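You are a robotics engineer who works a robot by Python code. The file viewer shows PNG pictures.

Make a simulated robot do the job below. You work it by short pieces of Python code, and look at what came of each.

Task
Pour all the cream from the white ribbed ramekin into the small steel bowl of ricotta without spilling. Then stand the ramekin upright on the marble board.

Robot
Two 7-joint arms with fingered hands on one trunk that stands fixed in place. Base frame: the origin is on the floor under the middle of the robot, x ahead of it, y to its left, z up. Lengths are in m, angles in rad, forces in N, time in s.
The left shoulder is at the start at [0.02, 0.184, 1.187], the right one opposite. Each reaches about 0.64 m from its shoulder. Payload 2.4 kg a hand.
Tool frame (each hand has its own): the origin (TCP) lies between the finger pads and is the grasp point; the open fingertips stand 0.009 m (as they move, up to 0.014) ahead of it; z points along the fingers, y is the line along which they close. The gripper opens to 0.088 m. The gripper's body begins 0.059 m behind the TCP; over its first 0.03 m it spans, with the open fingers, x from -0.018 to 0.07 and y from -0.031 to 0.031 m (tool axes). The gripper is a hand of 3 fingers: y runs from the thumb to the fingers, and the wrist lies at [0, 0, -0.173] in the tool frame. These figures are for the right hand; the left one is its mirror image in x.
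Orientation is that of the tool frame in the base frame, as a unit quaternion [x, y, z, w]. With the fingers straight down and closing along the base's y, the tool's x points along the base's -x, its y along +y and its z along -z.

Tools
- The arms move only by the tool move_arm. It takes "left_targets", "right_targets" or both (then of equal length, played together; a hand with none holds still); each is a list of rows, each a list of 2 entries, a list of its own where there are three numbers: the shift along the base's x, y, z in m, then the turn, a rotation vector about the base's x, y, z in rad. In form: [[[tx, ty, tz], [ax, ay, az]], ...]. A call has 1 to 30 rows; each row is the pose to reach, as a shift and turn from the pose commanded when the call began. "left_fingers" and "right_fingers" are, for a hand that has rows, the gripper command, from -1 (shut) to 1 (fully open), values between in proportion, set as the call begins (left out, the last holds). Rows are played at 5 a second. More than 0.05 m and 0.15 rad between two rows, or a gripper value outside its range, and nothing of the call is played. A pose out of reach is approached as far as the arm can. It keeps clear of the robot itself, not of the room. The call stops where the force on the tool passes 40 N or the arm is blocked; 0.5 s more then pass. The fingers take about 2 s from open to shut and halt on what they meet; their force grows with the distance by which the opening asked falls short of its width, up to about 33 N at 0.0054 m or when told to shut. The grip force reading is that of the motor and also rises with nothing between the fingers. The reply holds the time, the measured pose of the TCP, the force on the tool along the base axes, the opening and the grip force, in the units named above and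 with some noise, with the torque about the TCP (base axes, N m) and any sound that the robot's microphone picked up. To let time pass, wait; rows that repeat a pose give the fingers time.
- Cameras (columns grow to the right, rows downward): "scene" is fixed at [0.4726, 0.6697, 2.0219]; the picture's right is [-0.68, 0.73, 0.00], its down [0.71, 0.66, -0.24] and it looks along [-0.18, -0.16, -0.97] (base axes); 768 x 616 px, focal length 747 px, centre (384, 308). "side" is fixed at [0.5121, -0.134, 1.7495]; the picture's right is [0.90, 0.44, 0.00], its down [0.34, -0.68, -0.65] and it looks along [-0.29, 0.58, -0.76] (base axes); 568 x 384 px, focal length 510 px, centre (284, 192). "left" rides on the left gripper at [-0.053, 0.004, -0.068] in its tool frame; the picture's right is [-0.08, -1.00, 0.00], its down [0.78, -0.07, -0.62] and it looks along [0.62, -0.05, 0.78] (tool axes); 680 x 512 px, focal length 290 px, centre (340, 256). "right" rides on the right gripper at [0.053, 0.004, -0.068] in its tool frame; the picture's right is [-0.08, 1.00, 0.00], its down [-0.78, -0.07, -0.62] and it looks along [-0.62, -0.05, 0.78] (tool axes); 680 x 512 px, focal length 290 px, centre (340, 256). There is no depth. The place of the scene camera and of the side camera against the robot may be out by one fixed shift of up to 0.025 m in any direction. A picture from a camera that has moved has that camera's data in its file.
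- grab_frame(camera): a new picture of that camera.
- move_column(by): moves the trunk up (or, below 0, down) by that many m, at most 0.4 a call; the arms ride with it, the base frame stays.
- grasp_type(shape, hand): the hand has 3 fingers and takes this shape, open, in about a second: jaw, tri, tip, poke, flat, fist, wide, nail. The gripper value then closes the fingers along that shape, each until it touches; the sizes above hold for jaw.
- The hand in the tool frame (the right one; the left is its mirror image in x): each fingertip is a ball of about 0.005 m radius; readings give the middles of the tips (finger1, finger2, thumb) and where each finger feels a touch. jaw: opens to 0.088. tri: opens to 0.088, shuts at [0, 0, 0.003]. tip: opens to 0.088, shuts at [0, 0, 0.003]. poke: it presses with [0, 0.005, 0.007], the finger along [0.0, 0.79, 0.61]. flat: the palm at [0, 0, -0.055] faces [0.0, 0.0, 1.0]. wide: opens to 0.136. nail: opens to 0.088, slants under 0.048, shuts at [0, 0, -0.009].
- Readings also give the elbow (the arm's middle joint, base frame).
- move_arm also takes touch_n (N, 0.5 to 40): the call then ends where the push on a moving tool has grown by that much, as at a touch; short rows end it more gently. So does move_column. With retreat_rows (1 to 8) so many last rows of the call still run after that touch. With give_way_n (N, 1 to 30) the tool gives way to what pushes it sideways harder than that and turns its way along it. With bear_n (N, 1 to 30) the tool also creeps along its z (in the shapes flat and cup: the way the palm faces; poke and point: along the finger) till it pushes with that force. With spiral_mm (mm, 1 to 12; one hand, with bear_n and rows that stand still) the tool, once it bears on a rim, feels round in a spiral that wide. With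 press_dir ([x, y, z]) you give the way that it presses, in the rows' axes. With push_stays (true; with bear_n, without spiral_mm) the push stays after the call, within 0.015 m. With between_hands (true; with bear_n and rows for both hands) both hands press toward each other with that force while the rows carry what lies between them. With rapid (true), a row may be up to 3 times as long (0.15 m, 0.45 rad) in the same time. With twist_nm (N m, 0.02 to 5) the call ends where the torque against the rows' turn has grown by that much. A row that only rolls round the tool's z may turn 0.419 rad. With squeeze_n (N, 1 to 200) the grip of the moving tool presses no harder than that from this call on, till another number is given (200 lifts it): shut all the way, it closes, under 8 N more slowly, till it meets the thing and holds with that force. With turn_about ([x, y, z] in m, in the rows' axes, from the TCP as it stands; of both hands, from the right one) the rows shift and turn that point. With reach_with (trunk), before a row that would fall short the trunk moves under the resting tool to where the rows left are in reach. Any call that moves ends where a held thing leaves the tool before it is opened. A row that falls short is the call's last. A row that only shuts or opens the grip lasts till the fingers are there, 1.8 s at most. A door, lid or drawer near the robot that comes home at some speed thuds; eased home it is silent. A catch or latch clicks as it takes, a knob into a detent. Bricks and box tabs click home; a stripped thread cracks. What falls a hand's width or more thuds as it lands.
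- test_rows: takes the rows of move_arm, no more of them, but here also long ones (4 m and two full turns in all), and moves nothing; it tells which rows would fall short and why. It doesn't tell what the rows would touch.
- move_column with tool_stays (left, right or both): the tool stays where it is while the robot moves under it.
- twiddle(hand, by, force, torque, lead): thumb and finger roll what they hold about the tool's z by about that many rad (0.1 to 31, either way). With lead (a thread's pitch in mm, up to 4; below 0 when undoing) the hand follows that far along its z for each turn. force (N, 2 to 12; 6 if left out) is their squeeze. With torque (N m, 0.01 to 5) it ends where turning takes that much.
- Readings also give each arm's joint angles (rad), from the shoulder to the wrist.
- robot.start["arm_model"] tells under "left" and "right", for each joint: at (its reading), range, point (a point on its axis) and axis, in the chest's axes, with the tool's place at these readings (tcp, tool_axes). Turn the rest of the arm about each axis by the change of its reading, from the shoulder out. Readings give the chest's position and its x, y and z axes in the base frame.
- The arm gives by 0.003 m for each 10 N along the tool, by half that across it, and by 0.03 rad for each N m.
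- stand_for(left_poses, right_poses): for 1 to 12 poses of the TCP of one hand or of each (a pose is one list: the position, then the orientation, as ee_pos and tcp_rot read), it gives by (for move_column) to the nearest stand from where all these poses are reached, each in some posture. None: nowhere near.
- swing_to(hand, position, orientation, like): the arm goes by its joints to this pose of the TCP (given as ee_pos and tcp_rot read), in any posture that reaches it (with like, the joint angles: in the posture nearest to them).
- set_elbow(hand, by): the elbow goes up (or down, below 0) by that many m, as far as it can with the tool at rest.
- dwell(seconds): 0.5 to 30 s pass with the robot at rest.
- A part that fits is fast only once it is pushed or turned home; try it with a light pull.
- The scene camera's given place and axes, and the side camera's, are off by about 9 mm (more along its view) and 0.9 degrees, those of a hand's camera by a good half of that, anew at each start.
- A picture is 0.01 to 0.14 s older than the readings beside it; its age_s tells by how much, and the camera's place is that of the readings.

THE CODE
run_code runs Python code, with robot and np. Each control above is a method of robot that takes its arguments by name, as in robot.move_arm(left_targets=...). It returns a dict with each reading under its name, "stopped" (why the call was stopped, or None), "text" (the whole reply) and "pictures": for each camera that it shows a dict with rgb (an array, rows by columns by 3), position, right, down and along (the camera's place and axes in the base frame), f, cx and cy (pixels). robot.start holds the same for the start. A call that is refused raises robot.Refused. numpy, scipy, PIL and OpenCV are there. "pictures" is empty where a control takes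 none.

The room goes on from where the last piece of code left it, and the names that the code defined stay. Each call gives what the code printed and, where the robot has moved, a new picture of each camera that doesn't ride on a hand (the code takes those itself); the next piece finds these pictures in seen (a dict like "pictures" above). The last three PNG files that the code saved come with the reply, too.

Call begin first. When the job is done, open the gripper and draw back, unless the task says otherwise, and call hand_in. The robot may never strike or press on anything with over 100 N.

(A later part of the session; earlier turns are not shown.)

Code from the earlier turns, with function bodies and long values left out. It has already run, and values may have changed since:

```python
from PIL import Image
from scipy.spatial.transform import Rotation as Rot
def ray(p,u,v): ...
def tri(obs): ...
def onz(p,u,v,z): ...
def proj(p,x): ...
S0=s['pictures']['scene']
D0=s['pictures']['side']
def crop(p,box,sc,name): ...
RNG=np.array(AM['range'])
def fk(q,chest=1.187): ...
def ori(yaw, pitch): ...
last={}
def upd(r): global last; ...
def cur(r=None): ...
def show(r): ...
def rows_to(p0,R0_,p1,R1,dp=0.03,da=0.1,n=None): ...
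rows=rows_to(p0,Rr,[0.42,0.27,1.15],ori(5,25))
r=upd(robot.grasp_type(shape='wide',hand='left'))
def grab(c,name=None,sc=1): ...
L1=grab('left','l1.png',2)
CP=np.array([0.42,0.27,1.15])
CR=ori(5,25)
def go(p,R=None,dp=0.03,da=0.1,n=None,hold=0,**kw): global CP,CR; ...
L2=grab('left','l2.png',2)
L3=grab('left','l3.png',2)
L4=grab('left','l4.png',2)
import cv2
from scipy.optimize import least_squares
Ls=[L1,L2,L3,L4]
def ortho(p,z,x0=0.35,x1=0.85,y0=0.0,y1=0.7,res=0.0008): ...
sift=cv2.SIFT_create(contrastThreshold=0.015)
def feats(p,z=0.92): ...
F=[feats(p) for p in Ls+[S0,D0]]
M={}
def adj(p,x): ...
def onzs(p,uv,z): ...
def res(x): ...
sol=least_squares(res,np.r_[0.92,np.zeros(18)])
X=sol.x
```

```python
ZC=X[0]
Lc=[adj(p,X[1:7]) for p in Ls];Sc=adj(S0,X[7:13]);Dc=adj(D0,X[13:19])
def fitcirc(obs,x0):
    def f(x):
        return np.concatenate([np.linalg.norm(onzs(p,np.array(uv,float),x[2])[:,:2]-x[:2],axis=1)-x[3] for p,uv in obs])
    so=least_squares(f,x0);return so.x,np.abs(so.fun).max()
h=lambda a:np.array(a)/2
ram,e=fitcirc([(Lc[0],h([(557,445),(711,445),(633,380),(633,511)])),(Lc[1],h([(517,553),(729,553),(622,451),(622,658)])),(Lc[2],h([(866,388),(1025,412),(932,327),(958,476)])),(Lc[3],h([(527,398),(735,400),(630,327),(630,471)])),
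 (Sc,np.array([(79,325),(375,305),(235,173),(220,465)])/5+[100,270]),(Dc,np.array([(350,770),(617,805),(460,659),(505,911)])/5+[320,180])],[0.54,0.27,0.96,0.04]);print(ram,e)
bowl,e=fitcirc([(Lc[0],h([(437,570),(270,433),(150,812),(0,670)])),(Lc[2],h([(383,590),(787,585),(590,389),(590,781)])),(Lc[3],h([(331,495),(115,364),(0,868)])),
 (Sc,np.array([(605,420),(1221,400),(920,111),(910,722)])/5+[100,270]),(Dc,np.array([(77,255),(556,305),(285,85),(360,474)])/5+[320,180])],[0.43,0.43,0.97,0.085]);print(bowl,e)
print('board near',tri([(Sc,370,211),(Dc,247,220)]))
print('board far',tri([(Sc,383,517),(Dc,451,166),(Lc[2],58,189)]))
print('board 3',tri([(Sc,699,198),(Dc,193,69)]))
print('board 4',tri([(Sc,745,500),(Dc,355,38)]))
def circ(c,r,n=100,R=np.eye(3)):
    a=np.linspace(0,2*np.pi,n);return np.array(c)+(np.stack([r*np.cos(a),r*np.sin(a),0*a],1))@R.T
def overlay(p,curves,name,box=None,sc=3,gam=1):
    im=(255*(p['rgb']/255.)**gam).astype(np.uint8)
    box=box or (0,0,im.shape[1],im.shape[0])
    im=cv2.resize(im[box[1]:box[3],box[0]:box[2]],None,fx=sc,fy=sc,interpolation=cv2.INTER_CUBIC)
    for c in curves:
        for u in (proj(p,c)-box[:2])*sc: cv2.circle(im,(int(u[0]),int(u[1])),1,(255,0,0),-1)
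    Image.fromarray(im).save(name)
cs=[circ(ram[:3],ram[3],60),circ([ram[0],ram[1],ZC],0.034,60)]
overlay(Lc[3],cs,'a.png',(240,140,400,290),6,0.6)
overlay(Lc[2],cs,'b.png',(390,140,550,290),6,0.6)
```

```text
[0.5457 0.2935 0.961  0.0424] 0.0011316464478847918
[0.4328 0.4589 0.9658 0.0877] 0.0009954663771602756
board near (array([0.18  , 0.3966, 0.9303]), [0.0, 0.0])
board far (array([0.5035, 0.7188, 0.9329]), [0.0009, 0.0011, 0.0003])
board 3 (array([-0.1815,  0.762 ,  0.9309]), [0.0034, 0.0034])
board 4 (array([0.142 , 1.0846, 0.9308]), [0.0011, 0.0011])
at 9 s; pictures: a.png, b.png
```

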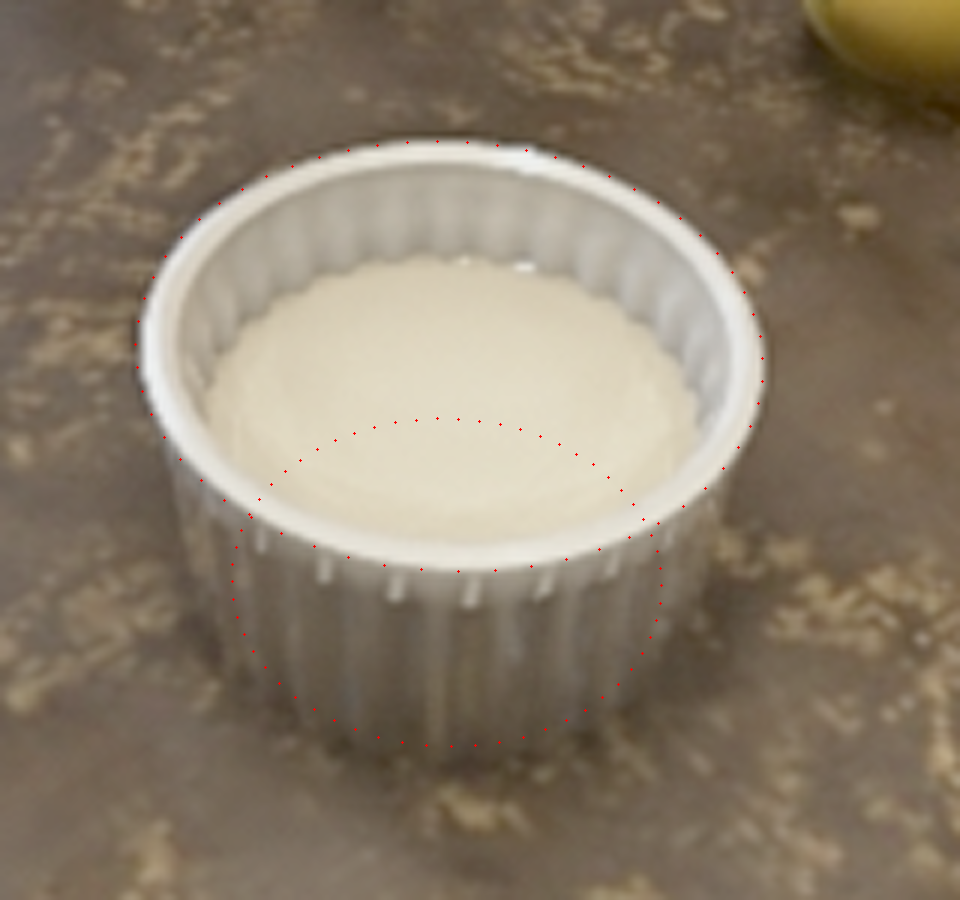

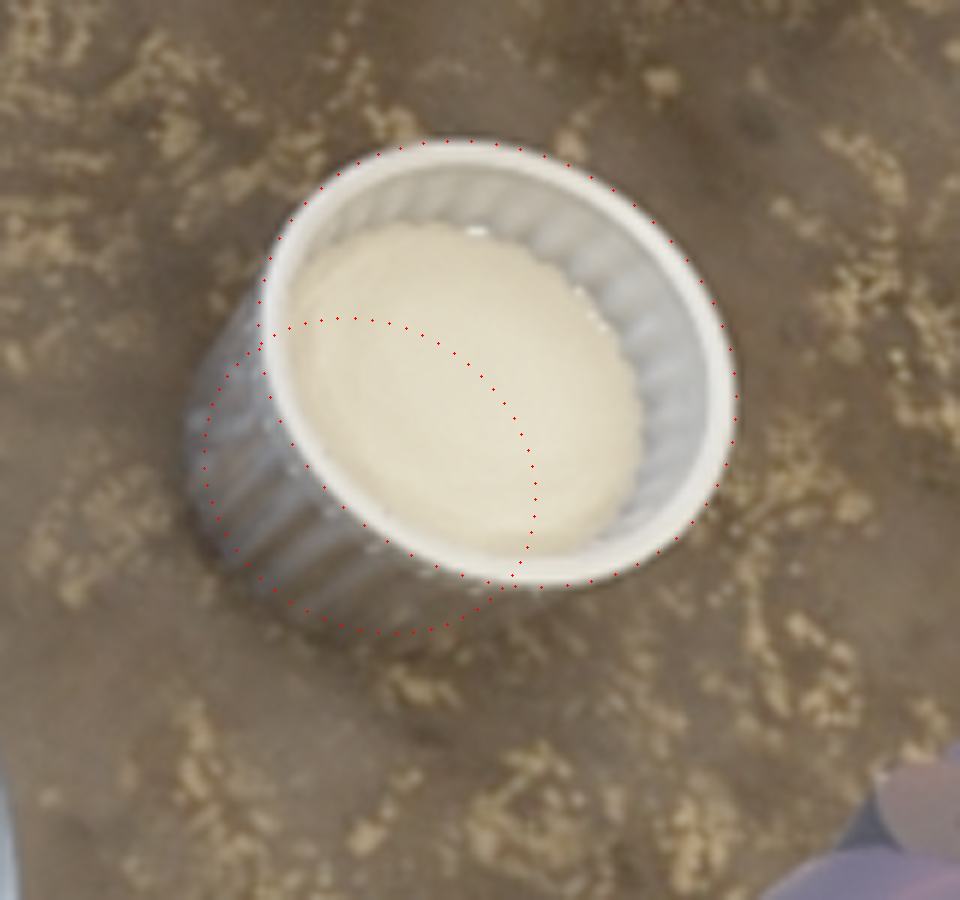

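```python
pl=[tri([(Sc,439,251),(Dc,269,170)]),tri([(Sc,473,411),(Dc,367,135)]),tri([(Sc,636,380),(Dc,318,75)]),tri([(Sc,595,224),(Dc,225,103)])]
for a in pl:print(a)
print('ricotta',tri([(Lc[2],335,275),(Sc,258.5,346)]))
im,uv=ortho(Sc,0.931,-0.1,0.8,0.0,1.0,0.001)
im=im.copy()
def m(x,y):return (int(y*1000),int((x+0.1)*1000))
for x in np.arange(0,0.8,0.1):cv2.line(im,m(x,0),m(x,1),(0,255,255),1);cv2.putText(im,f'x{x:.1f}',m(x,0),0,0.5,(0,255,255))
for y in np.arange(0,1,0.1):cv2.line(im,m(-.1,y),m(.8,y),(0,255,255),1);cv2.putText(im,f'y{y:.1f}',m(-.08,y),0,0.5,(0,255,255))
cv2.circle(im,m(0.02,0.184),600,(255,0,0),1);cv2.circle(im,m(0.02,0.184),560,(255,0,0),1)
Image.fromarray(im).save('a.png')
def ik(p,R,q0,chest=1.187):
    def f(q):
        P,Rq,_=fk(q,chest)
        return np.r_[(P-p)*100,Rot.from_matrix(Rq@R.T).as_rotvec()*20,(q-q0)*0.05]
    so=least_squares(f,np.clip(q0,RNG[:,0]+.06,RNG[:,1]-.06),bounds=(RNG[:,0]+.05,RNG[:,1]-.05))
    return so.x,np.linalg.norm(so.fun[:6])
PITCH=20
def pourpose(lip,alpha,beta,theta,liph=0.022):
    a=np.radians(alpha);d=np.array([np.cos(a),np.sin(a),0]);ax=np.array([-d[1],d[0],0])
    T=Rot.from_rotvec(ax*np.radians(theta)).as_matrix()
    R=T@ori(alpha-beta,PITCH)
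    return np.array(lip)-T@(d*0.0424+[0,0,liph]),R
q0=np.array(last['left_joint angles'])
for beta,alpha in [(45,90),(45,110),(55,100),(55,120)]:
    q=q0.copy();print(beta,alpha)
    for th in range(0,131,10):
        p,R=pourpose([bowl[0],bowl[1],1.03-0.03*min(th,90)/90],alpha,beta,th)
        q,e=ik(p,R,q)
        if th%20==0 or th==130:print(th,p,q.round(2),round(e,2),fk(q)[2][3],fk(q)[2][5])
```

```text
(array([0.1632, 0.5211, 0.947 ]), [0.0016, 0.0016])
(array([0.3098, 0.7155, 0.9452]), [0.0008, 0.0008])
(array([0.1222, 0.8612, 0.9502]), [0.0054, 0.0054])
(array([-0.0304,  0.6684,  0.9447]), [0.003, 0.003])
ricotta (array([0.4487, 0.4247, 0.9531]), [0.0004, 0.0004])
45 90
0 [0.4328 0.4165 1.008 ] [1.83 1.02 0.68 1.71 0.24 1.22 0.61] 0.0 [0.1605 0.3788 1.2039] [0.3178 0.3015 1.0672]
20 [0.4328 0.4115 1.0172] [1.96 1.15 0.75 1.74 0.49 0.98 0.52] 0.0 [0.1328 0.3952 1.2124] [0.3178 0.3237 1.1121]
40 [0.4328 0.4123 1.0271] [2.05 1.25 0.8  1.66 0.9  0.76 0.3 ] 0.0 [0.1104 0.4056 1.2137] [0.3178 0.3622 1.1463]
60 [0.4328 0.4187 1.0357] [ 2.03  1.31  0.89  1.47  1.53  0.64 -0.13] 0.0 [0.0999 0.4102 1.2087] [0.3178 0.4124 1.1649]
80 [0.4328 0.4299 1.0413] [ 1.84  1.3   1.1   1.17  2.22  0.75 -0.62] 0.0 [0.1063 0.4085 1.1985] [0.3178 0.4681 1.1648]
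100 [0.4328 0.4446 1.0456] [ 1.56  1.15  1.3   0.65  2.73  1.11 -0.91] 0.0 [0.1405 0.3923 1.1796] [0.3178 0.5228 1.1486]
120 [0.4328 0.4611 1.0477] [ 1.31  1.01  1.72  0.23  2.76  1.42 -0.86] 2.21 [0.1656 0.3727 1.1532] [0.3001 0.5469 1.1219]
130 [0.4328 0.4693 1.0466] [ 1.22  1.02  1.9   0.23  2.77  1.45 -0.78] 3.58 [0.16   0.3752 1.1447] [0.2895 0.5516 1.1054]
45 110
0 [0.4473 0.4191 1.008 ] [1.67 0.78 0.86 1.38 0.55 1.43 0.6 ] 0.0 [0.2047 0.3383 1.1886] [0.3786 0.2716 1.0672]
20 [0.449  0.4144 1.0172] [1.75 0.93 0.97 1.48 0.67 1.27 0.62] 0.0 [0.1801 0.3632 1.2015] [0.371  0.2925 1.1121]
40 [0.4488 0.4151 1.0271] [1.8  1.09 1.07 1.52 0.84 1.07 0.6 ] 0.0 [0.151  0.3852 1.2052] [0.3578 0.3287 1.1463]
60 [0.4466 0.4211 1.0357] [1.81 1.23 1.15 1.49 1.11 0.85 0.49] 0.0 [0.1229 0.4012 1.2018] [0.3407 0.3758 1.1649]
80 [0.4428 0.4316 1.0413] [1.76 1.33 1.24 1.38 1.57 0.66 0.21] 0.0 [0.1019 0.4103 1.1939] [0.3216 0.4283 1.1648]
100 [0.4377 0.4455 1.0456] [ 1.56  1.37  1.41  1.19  2.26  0.62 -0.28] 0.0 [0.0934 0.4133 1.1823] [0.3029 0.4796 1.1486]
120 [0.4321 0.4609 1.0477] [ 1.21  1.32  1.73  0.9   2.81  0.83 -0.63] 0.0 [0.1013 0.4092 1.1612] [0.2868 0.5237 1.1178]
130 [0.4293 0.4687 1.0466] [ 0.97  1.21  2.1   0.68  2.81  1.01 -0.63] 0.0 [0.1137 0.4005 1.1387] [0.2804 0.5414 1.0967]
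55 100
0 [0.4402 0.4172 1.008 ] [1.82 0.99 0.69 1.67 0.25 1.2  0.61] 0.0 [0.1654 0.3752 1.2033] [0.3252 0.3021 1.0672]
20 [0.4411 0.4123 1.0172] [1.91 1.13 0.77 1.71 0.42 0.98 0.61] 0.0 [0.1383 0.3926 1.2093] [0.3215 0.3227 1.1047]
40 [0.4409 0.413  1.0271] [1.99 1.25 0.82 1.68 0.68 0.73 0.54] 0.0 [0.1124 0.4053 1.2088] [0.3155 0.3569 1.1323]
60 [0.4398 0.4193 1.0357] [2.04 1.34 0.83 1.57 1.15 0.49 0.28] 0.0 [0.0937 0.4126 1.2047] [0.3078 0.4006 1.1461]
80 [0.4379 0.4303 1.0413] [ 1.87  1.39  1.02  1.39  2.    0.42 -0.36] 0.0 [0.0852 0.4158 1.1932] [0.2993 0.4486 1.1434]
100 [0.4353 0.4448 1.0456] [ 1.58  1.38  1.27  1.13  2.77  0.6  -0.88] 0.0 [0.091  0.414  1.1803] [0.2911 0.495  1.1272]
120 [0.4325 0.461  1.0477] [ 0.96  1.23  2.09  0.75  2.81  0.96 -0.85] 0.0 [0.1102 0.4023 1.1405] [0.2842 0.5342 1.0989]
130 [0.431  0.4692 1.0466] [ 1.03  1.06  2.17  0.35  2.81  1.23 -0.84] 0.0 [0.1438 0.3822 1.1293] [0.2815 0.5497 1.0801]
55 120
0 [0.454  0.4222 1.008 ] [1.66 0.76 0.87 1.32 0.56 1.4  0.58] 0.0 [0.2075 0.3349 1.1863] [0.3853 0.2748 1.0672]
20 [0.4565 0.4179 1.0172] [1.72 0.91 0.98 1.44 0.62 1.26 0.68] 0.0 [0.1842 0.3597 1.1975] [0.3748 0.2929 1.1047]
40 [0.4562 0.4185 1.0271] [1.76 1.07 1.07 1.52 0.69 1.07 0.77] 0.0 [0.1546 0.3832 1.2005] [0.3575 0.3229 1.1324]
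60 [0.453  0.424  1.0357] [1.77 1.23 1.14 1.56 0.8  0.83 0.83] 0.0 [0.1226 0.4016 1.197 ] [0.3353 0.3614 1.1461]
80 [0.4474 0.4338 1.0413] [1.75 1.36 1.17 1.54 0.99 0.54 0.83] 0.0 [0.0939 0.4132 1.1905] [0.3109 0.4036 1.1434]
100 [0.44   0.4465 1.0456] [1.69 1.45 1.19 1.46 1.55 0.23 0.48] 0.0 [0.0739 0.4187 1.1838] [0.2874 0.4444 1.1272]
120 [0.4318 0.4608 1.0477] [ 0.48  1.44  2.44  1.33  2.81  0.27 -0.65] 0.0 [0.0603 0.419  1.153 ] [0.2674 0.4789 1.099 ]
130 [0.4276 0.4679 1.0466] [ 0.49  1.35  2.52  1.17  2.81  0.42 -0.59] 1.59 [0.0704 0.4142 1.1376] [0.272  0.4965 1.0925]
at 9 s; pictures: a.png
```

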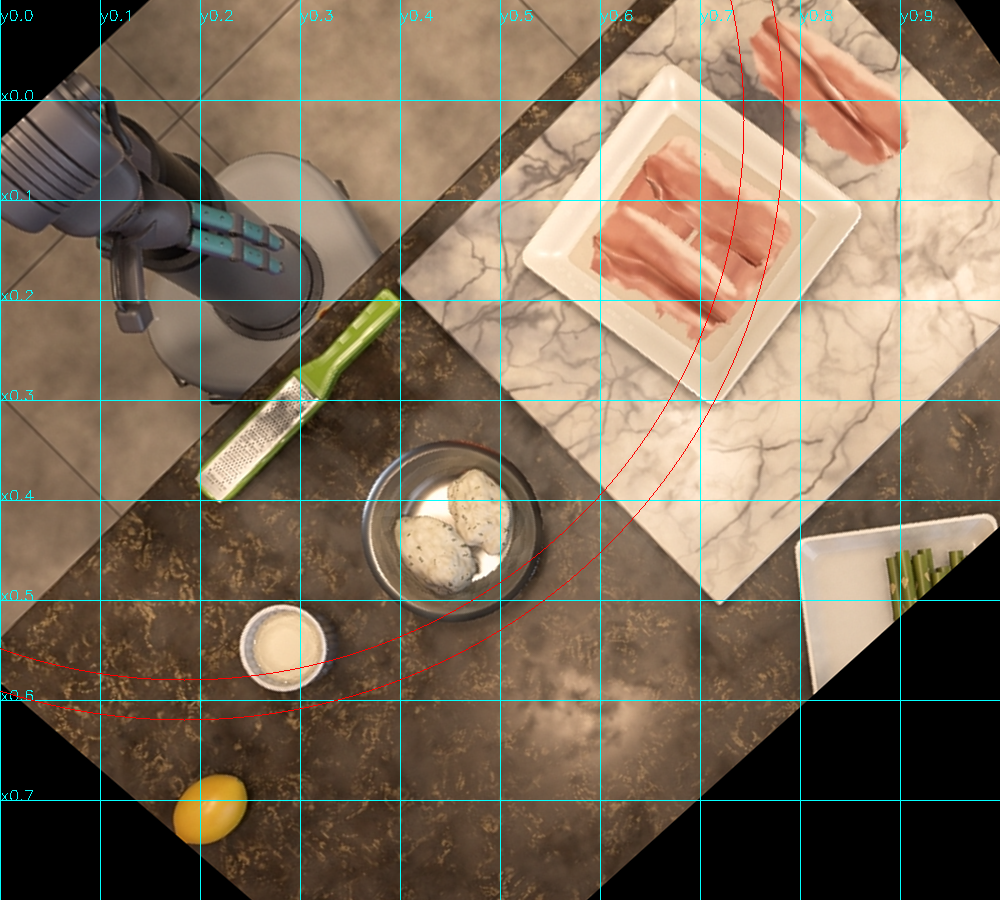

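```python
r=go(CP,hold=5,left_fingers=0.18);print(r['left_fingertips'])
L5=grab('left');p,R=cur()
tips=p+np.array(r['left_fingertips'])@R.T
c_t=np.array([0,0,0.0])
def tipcurves(tips,cam):
    B=np.stack([cam['right'],cam['down'],cam['along']],1)
    return [circ(t,0.005,24,B) for t in tips]
cam=adj(L5,X[1:7])
overlay(cam,tipcurves(tips,cam)+[circ(p+R@c_t,0.041,60),circ(p+R@c_t+[0,0,0.022],0.0424,60)],'a.png',None,2)
Sn=adj(grab('scene'),X[7:13])
overlay(Sn,tipcurves(tips,Sn)+[circ(p,0.041,60)],'b.png',(130,150,280,290),6,0.7)
Dn=adj(grab('side'),X[13:19])
overlay(Dn,tipcurves(tips,Dn)+[circ(p,0.041,60)],'c.png',(230,210,390,350),6,0.7)
```

```text
{'stopped': None, 'clock': 13.0, 'left_ee_pos': [0.4296, 0.2715, 1.0516], 'left_tcp_rot': [-0.035, 0.791, 0.027, 0.61], 'left_contact_force': [-0.3, -0.6, 0.1], 'left_ft_torque': [0.0, 0.01, -0.01], 'left_width': 0.0796, 'left_grasp_force': 0.1, 'left_joint angles': [2.012, 1.117, 0.616, 2.131, -0.185, 0.998, 0.511], 'left_elbow': [0.1361, 0.3941, 1.2174], 'chest position': [-0.0002, 0.0003, 1.1867]}
[[-0.0081, 0.0446, 0.0028], [0.0076, 0.0455, 0.0022], [0.0002, -0.0462, 0.0038]]
at 13 s; pictures: scene, side, a.png, b.png, c.png
```

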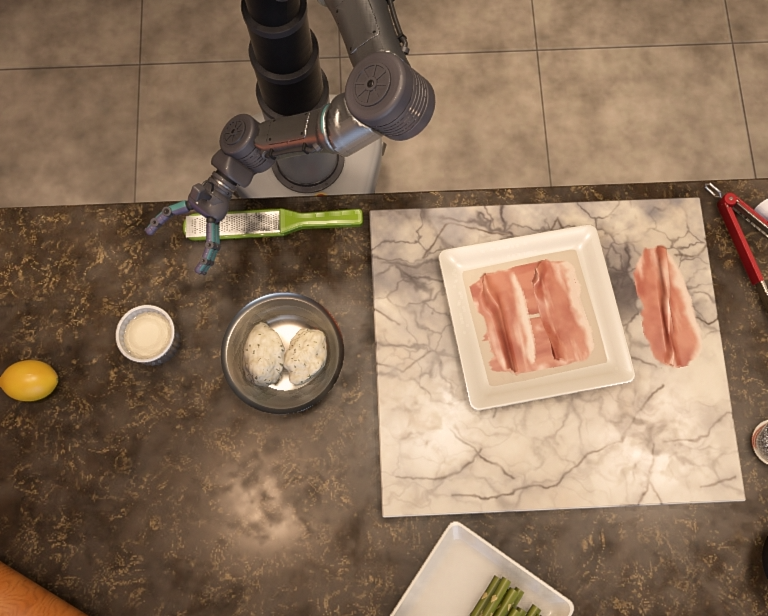

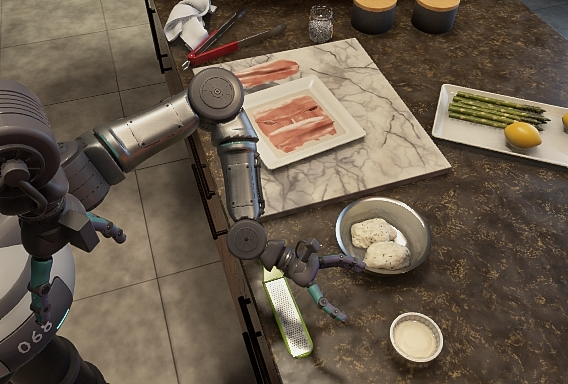

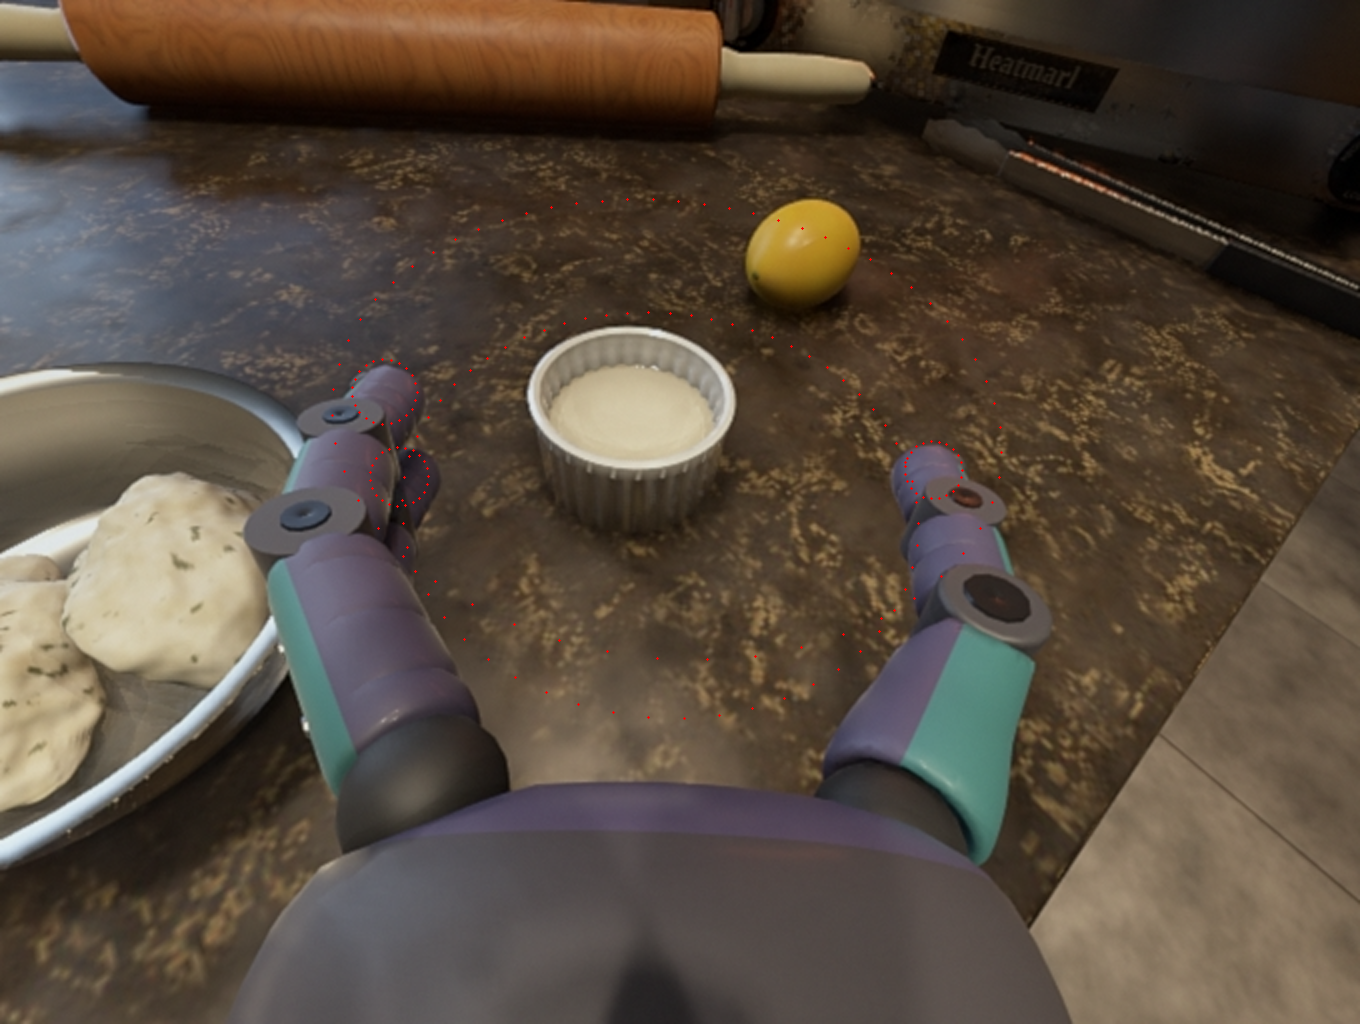

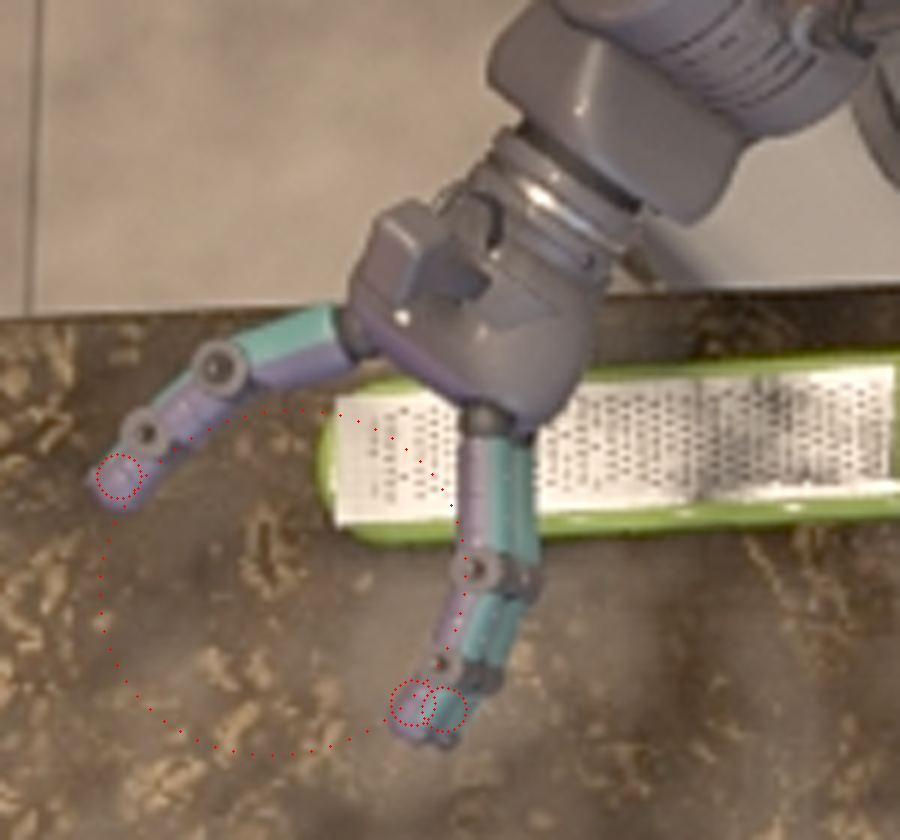

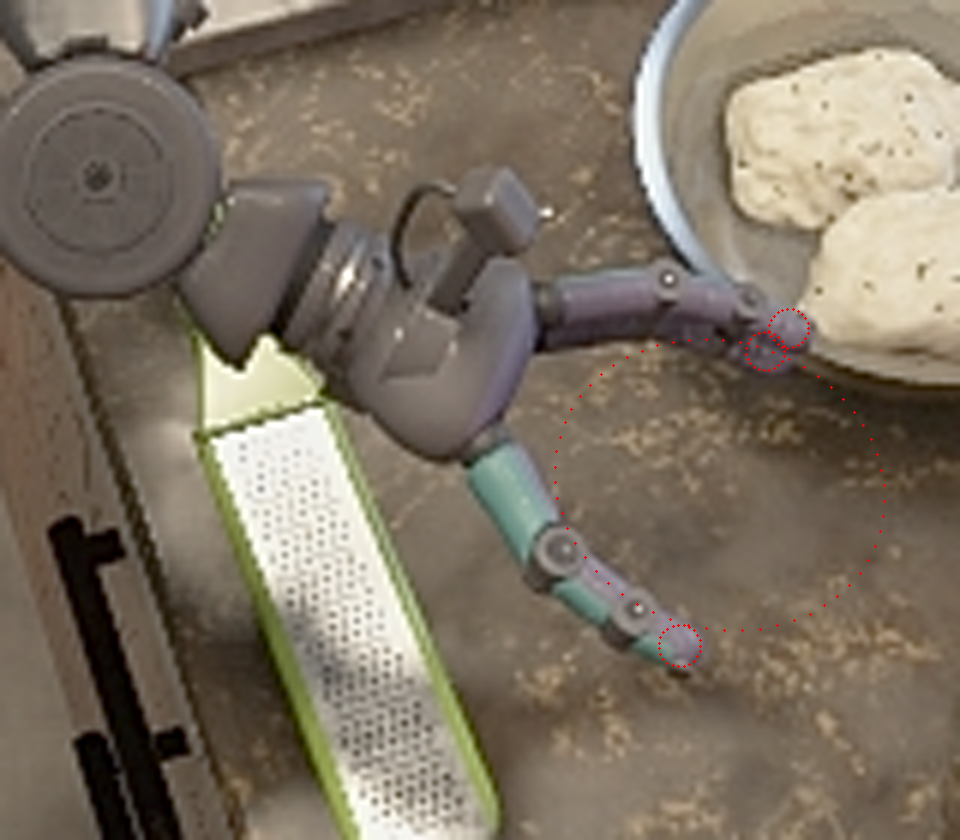

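```python
PITCH=20;BETA=48
def path_rows(poses):
    return [[(np.array(p)-CP).tolist(),Rot.from_matrix(R@CR.T).as_rotvec().tolist()] for p,R in poses]
def play(poses,hold=0,quiet=False,**kw):
    global CP,CR
    rows=path_rows(poses);rows+=[rows[-1]]*hold
    r=upd(robot.move_arm(left_targets=rows,**kw))
    if r['stopped'] is None: CP,CR=np.array(poses[-1][0],float),poses[-1][1]
    else: CP,CR=cur(r)
    if not quiet or r['stopped']:show(r)
    return r
def alpha_of(th):return 98+35*th/120
def lipz(th):return np.interp(th,[0,30,60,90,130],[1.032,1.022,1.007,0.998,0.998])
LIP=np.array([bowl[0]+0.002,bowl[1]-0.005])
def PP(th,dz=0):return pourpose([LIP[0],LIP[1],lipz(th)+dz],alpha_of(th),BETA,th,0.026)
p,R=PP(0,0.02)
go([0.43,0.30,1.07],ori(20,20))
go(p,R)
for th in range(0,121,20):
    r=play([PP(t,0.02) for t in np.linspace(max(th-20,0),th,6)[1:]],quiet=True)
    p,R=cur();print(th,r['clock'],r['left_joint angles'],r['left_elbow'],(p-CP).round(4),np.degrees(Rot.from_matrix(R@CR.T).magnitude()).round(2),r['left_contact_force'])
    if r['stopped']:break
```

```text
{'stopped': None, 'clock': 14.1, 'left_ee_pos': [0.4293, 0.3009, 1.0727], 'left_tcp_rot': [-0.14, 0.807, 0.098, 0.566], 'left_contact_force': [0.1, 0.2, 0.3], 'left_ft_torque': [-0.01, 0.0, 0.05], 'left_width': 0.0796, 'left_grasp_force': 0.1, 'left_joint angles': [2.133, 1.07, 0.632, 2.131, 0.188, 1.162, 0.41], 'left_elbow': [0.1376, 0.3906, 1.2383], 'chest position': [-0.0002, 0.0002, 1.1867]}
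{'stopped': None, 'clock': 15.8, 'left_ee_pos': [0.4393, 0.4122, 1.0277], 'left_tcp_rot': [-0.346, 0.743, 0.241, 0.52], 'left_contact_force': [-0.2, -0.3, 0.2], 'left_ft_torque': [-0.05, 0.0, 0.01], 'left_width': 0.0796, 'left_grasp_force': 0.0, 'left_joint angles': [1.902, 0.939, 0.661, 1.682, 0.386, 1.286, 0.597], 'left_elbow': [0.1725, 0.3681, 1.2163], 'chest position': [-0.0001, 0.0002, 1.1867]}
0 16.9 [1.901, 0.937, 0.661, 1.682, 0.384, 1.286, 0.599] [0.1725, 0.3681, 1.2163] [-0.0013  0.0007  0.0005] 0.06 [0.2, -0.2, 0.7]
20 18.4 [1.953, 0.993, 0.782, 1.642, 0.642, 1.152, 0.62] [0.163, 0.3753, 1.2207] [ 0.0013 -0.0008  0.0009] 0.53 [-0.2, 0.3, 0.1]
40 19.7 [1.984, 1.072, 0.876, 1.573, 0.871, 1.007, 0.635] [0.1484, 0.3846, 1.224] [0.0014 0.001  0.0001] 0.41 [0.3, 0.2, -0.7]
60 21.1 [1.99, 1.168, 0.949, 1.52, 1.065, 0.855, 0.681] [0.1297, 0.3971, 1.2166] [0.0001 0.0011 0.0011] 0.08 [0.6, -0.2, -0.5]
80 22.5 [1.972, 1.274, 1.004, 1.482, 1.227, 0.672, 0.747] [0.1085, 0.4092, 1.2091] [0.002  0.0015 0.0005] 0.25 [-0.3, 0.1, 0.8]
100 23.9 [1.941, 1.396, 1.031, 1.484, 1.367, 0.449, 0.827] [0.0831, 0.4155, 1.1976] [0.0004 0.0014 0.0005] 0.33 [0.0, 1.2, -0.2]
120 25.2 [1.881, 1.504, 1.016, 1.511, 1.417, 0.143, 1.002] [0.0614, 0.4218, 1.1842] [-0.0003  0.0005  0.0001] 0.11 [0.0, -0.1, 0.2]
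at 25 s; pictures: scene, side
```

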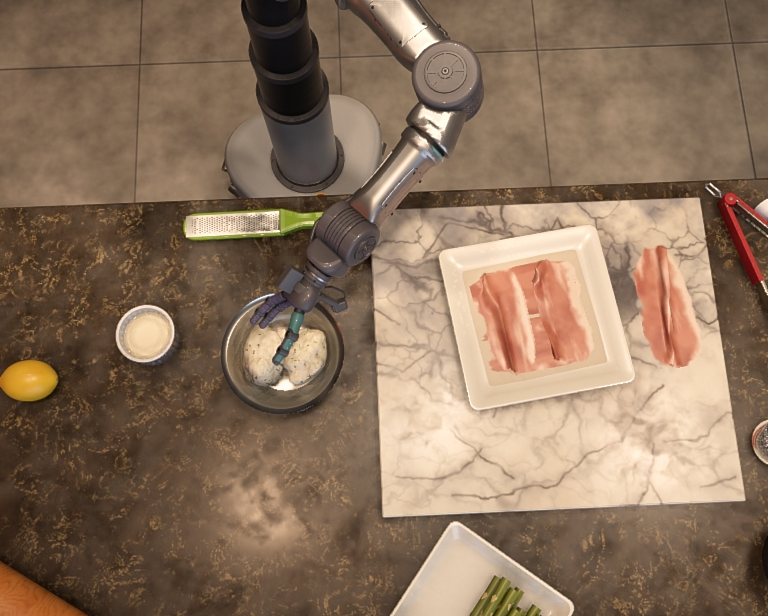

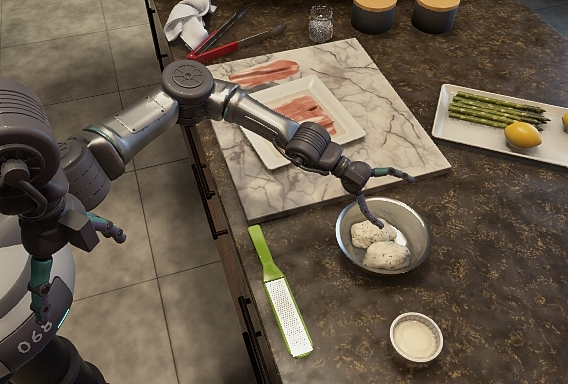

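```python
play([PP(t,0.02) for t in np.linspace(120,0,21)[1:]])
RG=ori(6,20)
go([0.45,0.30,1.05],RG,left_fingers=0.7)
G=np.array([ram[0]+0.002,ram[1],0.935])
go(G-0.065*RG[:,2]+[0,0,0.012],RG,dp=0.015,hold=1)
L6=adj(grab('left'),X[1:7])
overlay(L6,[circ(ram[:3],ram[3],80),circ([ram[0],ram[1],ZC],0.037,60)],'a.png',None,2,0.8)
```

```text
{'stopped': None, 'clock': 29.6, 'left_ee_pos': [0.4407, 0.412, 1.0253], 'left_tcp_rot': [-0.344, 0.742, 0.244, 0.521], 'left_contact_force': [0.1, -1.2, -1.3], 'left_ft_torque': [-0.03, 0.02, -0.04], 'left_width': 0.0796, 'left_grasp_force': 0.2, 'left_joint angles': [1.866, 0.941, 0.696, 1.667, 0.37, 1.29, 0.588], 'left_elbow': [0.1723, 0.3674, 1.2159], 'chest position': [0.0, 0.0008, 1.1889]}
{'stopped': None, 'clock': 31.7, 'left_ee_pos': [0.4507, 0.2995, 1.0499], 'left_tcp_rot': [-0.04, 0.818, 0.028, 0.573], 'left_contact_force': [0.3, 0.9, 1.1], 'left_ft_torque': [0.02, -0.01, 0.0], 'left_width': 0.1155, 'left_grasp_force': 0.1, 'left_joint angles': [2.063, 1.127, 0.606, 1.983, -0.052, 0.791, 0.436], 'left_elbow': [0.1309, 0.3975, 1.2237], 'chest position': [0.0, 0.0008, 1.1889]}
{'stopped': None, 'clock': 33.5, 'left_ee_pos': [0.4857, 0.2864, 0.9684], 'left_tcp_rot': [-0.041, 0.818, 0.029, 0.573], 'left_contact_force': [-0.2, 0.4, -0.2], 'left_ft_torque': [0.03, 0.01, -0.02], 'left_width': 0.1155, 'left_grasp_force': 0.1, 'left_joint angles': [1.651, 0.866, 0.731, 1.623, -0.269, 0.806, 0.759], 'left_elbow': [0.1871, 0.3565, 1.1825], 'chest position': [0.0, 0.0008, 1.1889]}
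at 34 s; pictures: scene, side, a.png
```

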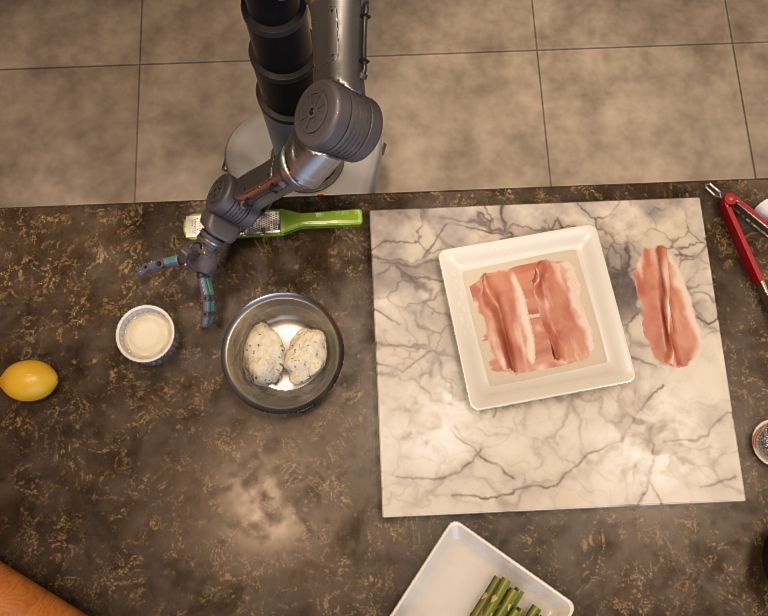

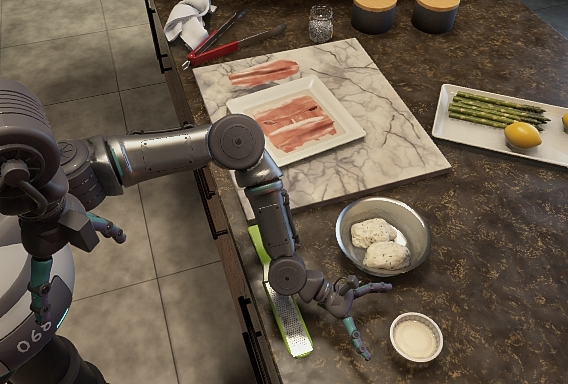

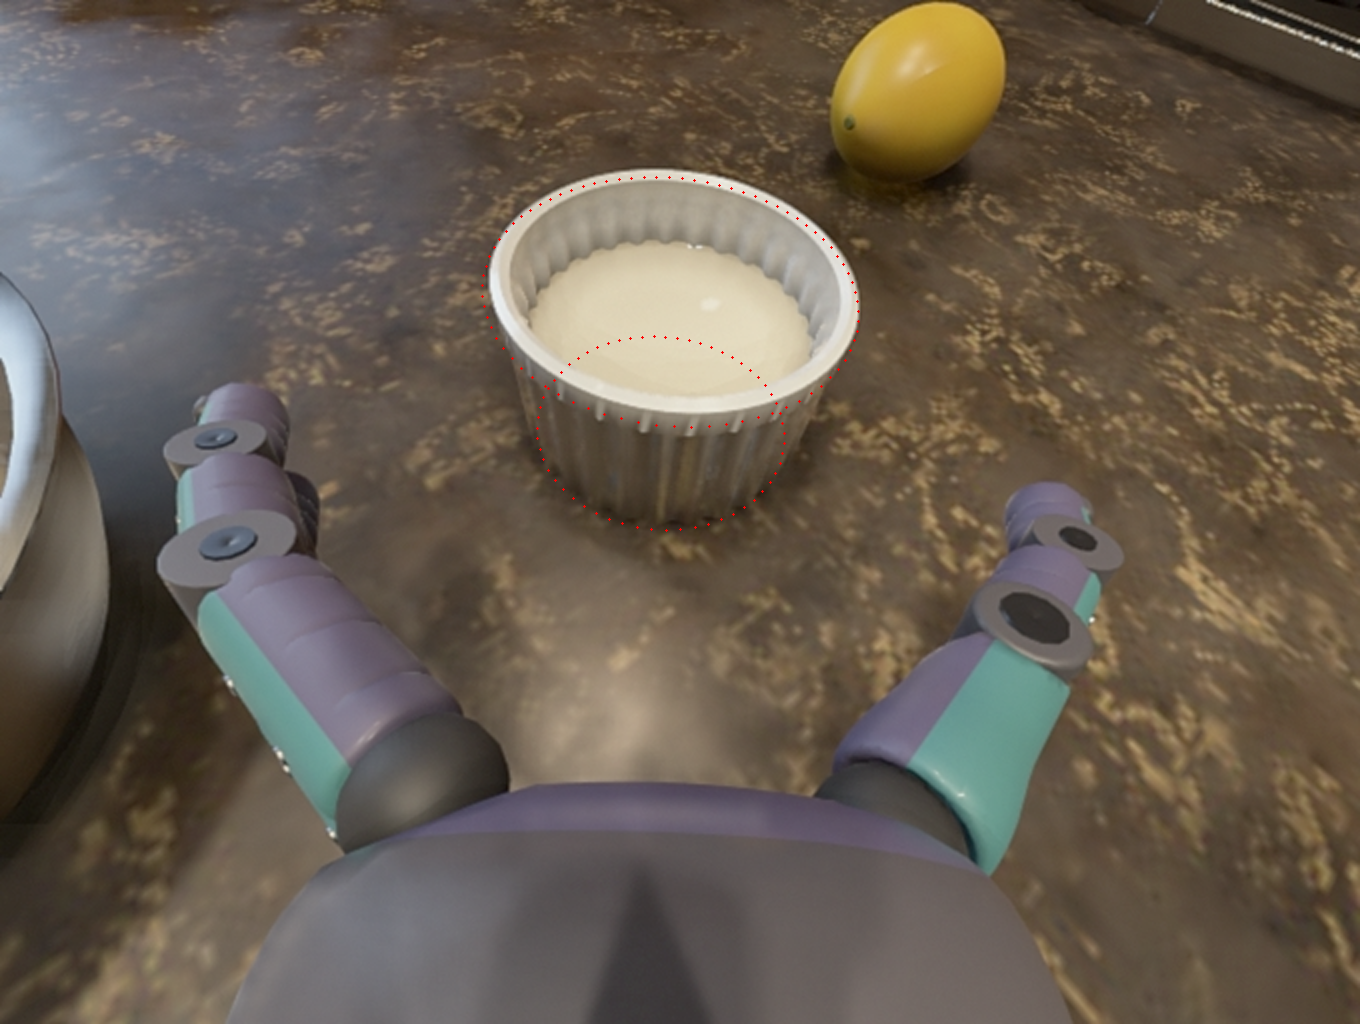

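```python
o6=(L6,h([(489,275),(859,300),(655,169),(690,413),(540,374),(810,385)]))
ram2,e=fitcirc([(Lc[1],h([(517,553),(729,553),(622,451),(622,658)])),(Lc[2],h([(866,388),(1025,412),(932,327),(958,476)])),(Lc[3],h([(527,398),(735,400),(630,327),(630,471)])),o6,o6],ram);print(ram2,e)
G=np.array([ram2[0]+0.002,ram2[1],0.9355])
go(G-0.03*RG[:,2]+[0,0,0.003],RG,dp=0.008,touch_n=4)
go(G,RG,dp=0.006,touch_n=4,hold=1)
L7=adj(grab('left'),X[1:7])
overlay(L7,[circ(ram2[:3],ram2[3],80)],'a.png',None,2,0.8)
Dn=adj(grab('side'),X[13:19])
overlay(Dn,[],'c.png',(320,250,480,384),6,0.7)
```

```text
[0.5452 0.2936 0.9632 0.0417] 0.0023737999889944864
{'stopped': None, 'clock': 35.6, 'left_ee_pos': [0.5191, 0.29, 0.9479], 'left_tcp_rot': [-0.04, 0.818, 0.028, 0.573], 'left_contact_force': [0.5, -0.7, 0.4], 'left_ft_torque': [-0.01, -0.02, -0.01], 'left_width': 0.1155, 'left_grasp_force': 0.2, 'left_joint angles': [1.532, 0.74, 0.778, 1.344, -0.307, 0.686, 0.864], 'left_elbow': [0.2088, 0.3321, 1.1607], 'chest position': [0.0001, 0.0007, 1.1889]}
{'stopped': None, 'clock': 37.2, 'left_ee_pos': [0.5478, 0.2952, 0.9341], 'left_tcp_rot': [-0.041, 0.818, 0.03, 0.573], 'left_contact_force': [-0.4, -0.6, 0.9], 'left_ft_torque': [-0.02, 0.01, -0.02], 'left_width': 0.1155, 'left_grasp_force': 0.0, 'left_joint angles': [1.424, 0.623, 0.827, 1.054, -0.365, 0.552, 0.967], 'left_elbow': [0.2197, 0.3076, 1.1375], 'chest position': [0.0002, 0.0007, 1.1889]}
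at 37 s; pictures: scene, side, a.png, c.png
```

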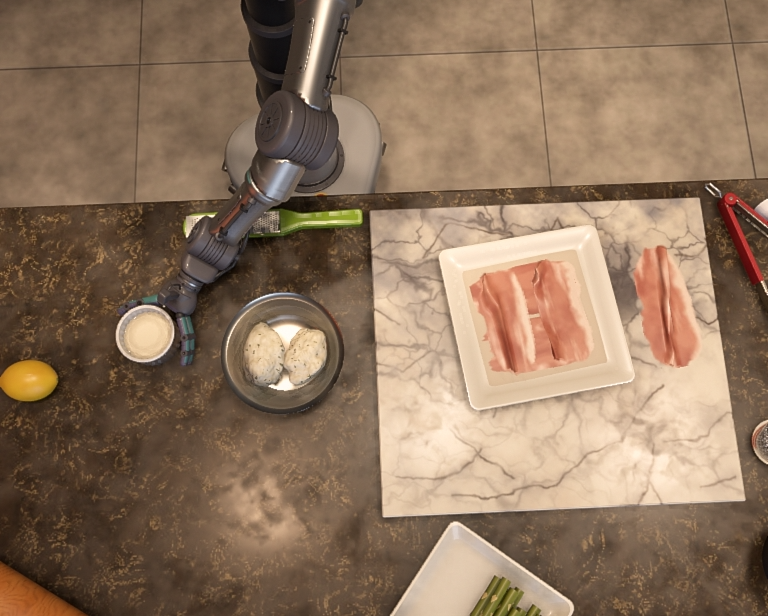

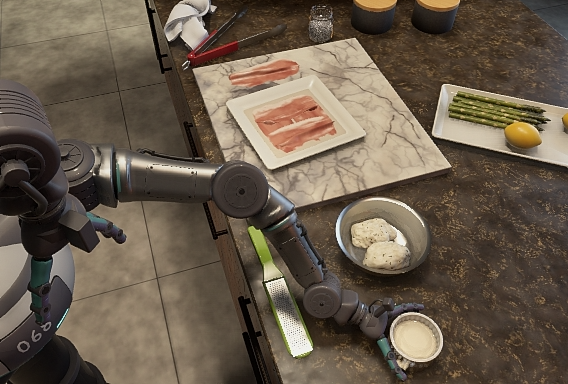

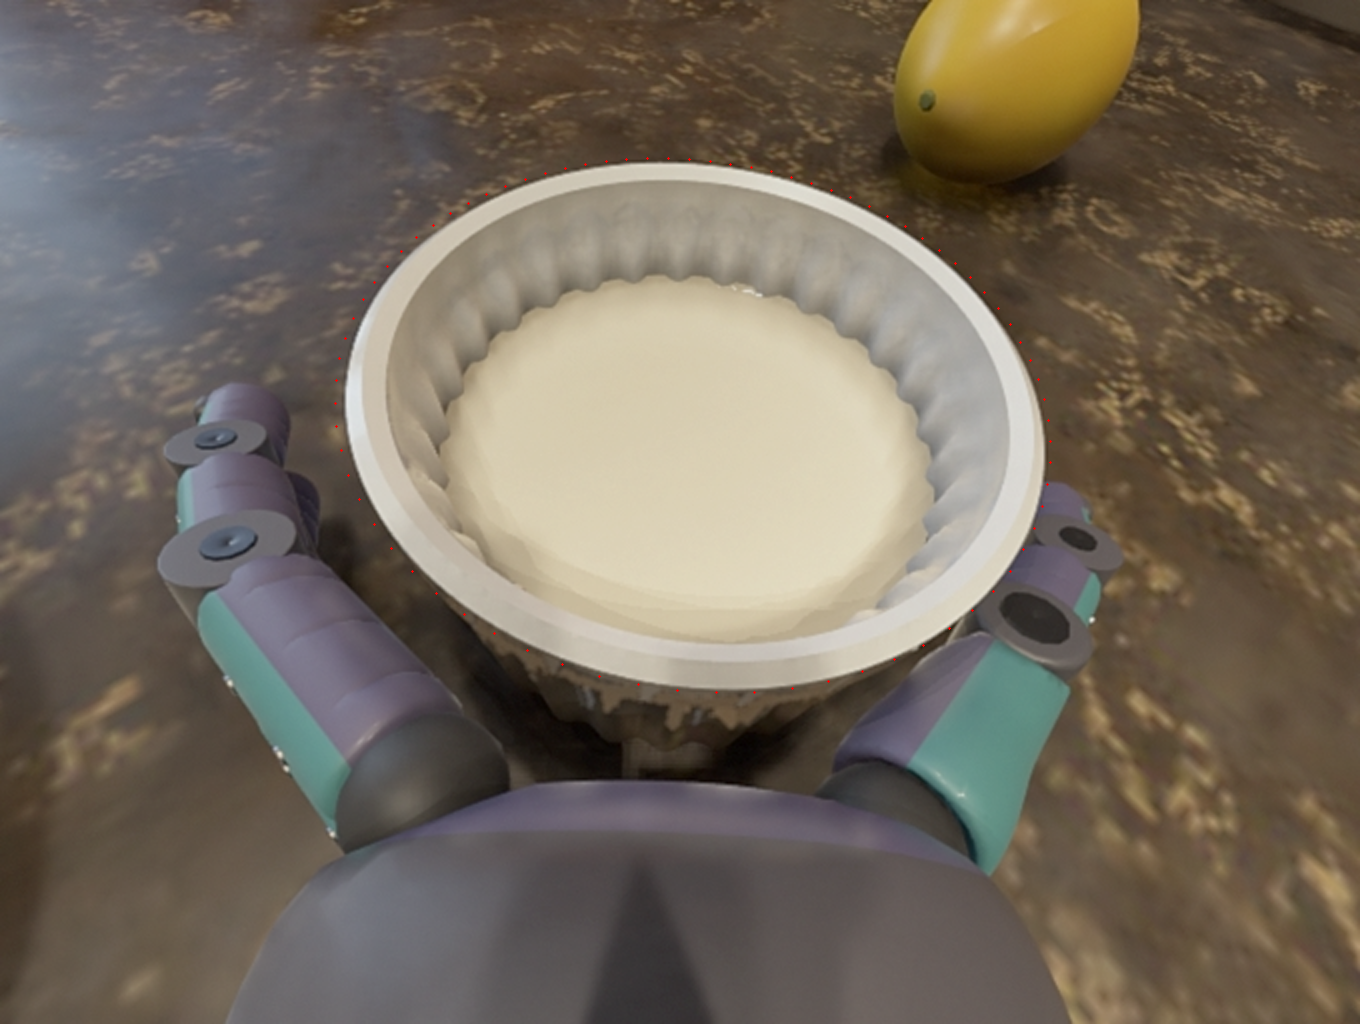

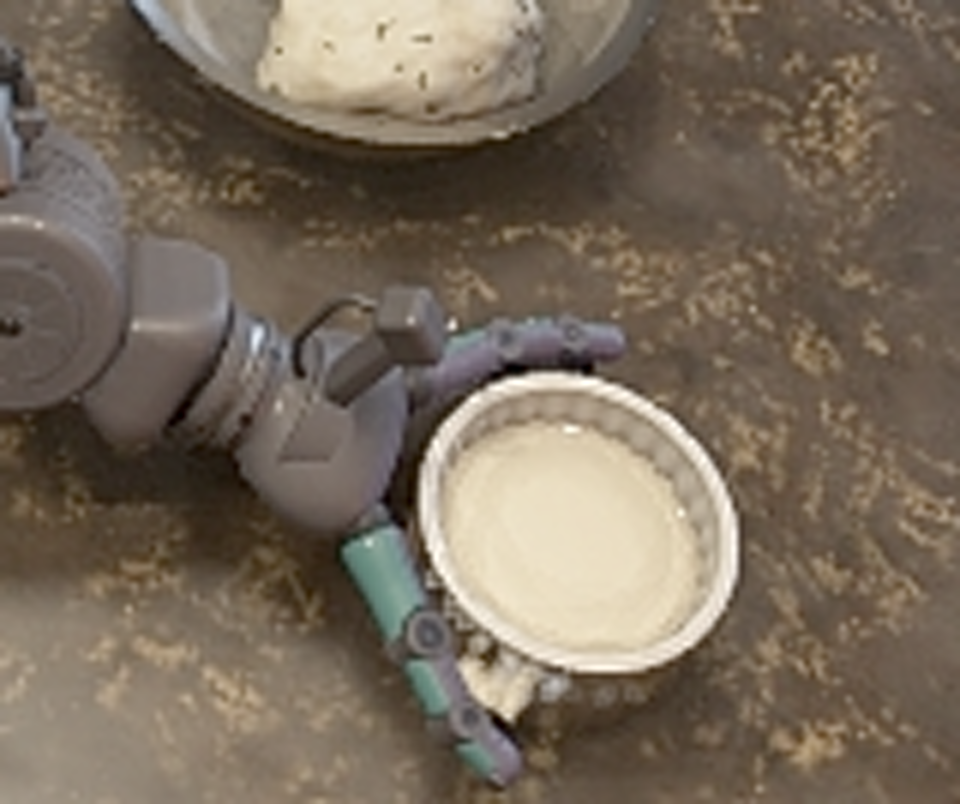

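```python
go(CP+[-0.001,-0.0018,0.001],RG,hold=3,left_fingers=0.45)
r=go(CP,RG,hold=9,left_fingers=-1,squeeze_n=6)
print(r['text'])
L8=adj(grab('left'),X[1:7])
overlay(L8,[circ(ram2[:3],ram2[3],80)],'a.png',None,2,0.8)
Dn=adj(grab('side'),X[13:19])
overlay(Dn,[],'c.png',(320,250,480,384),6,0.7)
```

```text
{'stopped': None, 'clock': 38.4, 'left_ee_pos': [0.5469, 0.2926, 0.9354], 'left_tcp_rot': [-0.041, 0.817, 0.029, 0.574], 'left_contact_force': [0.1, 0.7, -0.6], 'left_ft_torque': [-0.01, -0.02, 0.02], 'left_width': 0.0952, 'left_grasp_force': 0.1, 'left_joint angles': [1.429, 0.621, 0.824, 1.061, -0.353, 0.559, 0.958], 'left_elbow': [0.2217, 0.3073, 1.1423], 'chest position': [0.0001, 0.0007, 1.1889]}
{'stopped': None, 'clock': 41.0, 'left_ee_pos': [0.5468, 0.293, 0.9354], 'left_tcp_rot': [-0.042, 0.818, 0.03, 0.573], 'left_contact_force': [-1.1, 0.2, 0.1], 'left_ft_torque': [0.05, -0.05, 0.04], 'left_width': 0.0835, 'left_grasp_force': 5.8, 'left_joint angles': [1.429, 0.621, 0.822, 1.063, -0.351, 0.56, 0.958], 'left_elbow': [0.2217, 0.3073, 1.1423], 'chest position': [0.0, 0.0008, 1.1889]}
clock: 41.0
left_ee_pos: [0.5468, 0.293, 0.9354]
left_tcp_rot: [-0.042, 0.818, 0.03, 0.573]
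left_contact_force: [-1.1, 0.2, 0.1]
left_mean force: [-0.35, 0.0, 0.04]
left_ft_torque: [0.05, -0.05, 0.04]
left_width: 0.0835
left_grasp_force: 5.8
left_shape: wide
left_fingertips: [[-0.008, 0.0468, 0.0032], [0.009, 0.0411, 0.0043], [0.0, -0.0484, 0.0031]]
left_touch: [[-0.008, 0.0371, -0.0218], [0.0082, 0.0392, 0.0016], [-0.0012, -0.037, -0.0211]]
left_joint angles: [1.429, 0.621, 0.822, 1.063, -0.351, 0.56, 0.958]
left_elbow: [0.2217, 0.3073, 1.1423]
right_ee_pos: [0.2245, 0.0241, 1.3199]
right_tcp_rot: [0.0, 1.0, -0.001, 0.001]
right_contact_force: [-0.7, -0.2, -0.6]
right_mean force: [-0.07, 0.08, -0.08]
right_ft_torque: [0.02, 0.0, -0.01]
right_width: 0.088
right_grasp_force: 0.0
right_shape: jaw
right_fingertips: [[0.0081, 0.0488, 0.0035], [-0.0082, 0.0488, 0.0039], [0.0003, -0.0505, 0.0029]]
right_joint angles: [2.838, -0.073, 1.051, 1.089, -0.236, -1.829, -0.595]
right_elbow: [0.1015, -0.1422, 1.4126]
left joints allow a turn about the tool's z of: [6.283, -3.665]
trunk travel left (down, up): [-0.4, 0.43]
chest position: [0.0, 0.0008, 1.1889]
chest axes: [[1.0, 0.0, -0.0002], [0.0, 1.0, -0.0002], [0.0002, 0.0002, 1.0]]
at 41 s; pictures: scene, side, a.png, c.png
```

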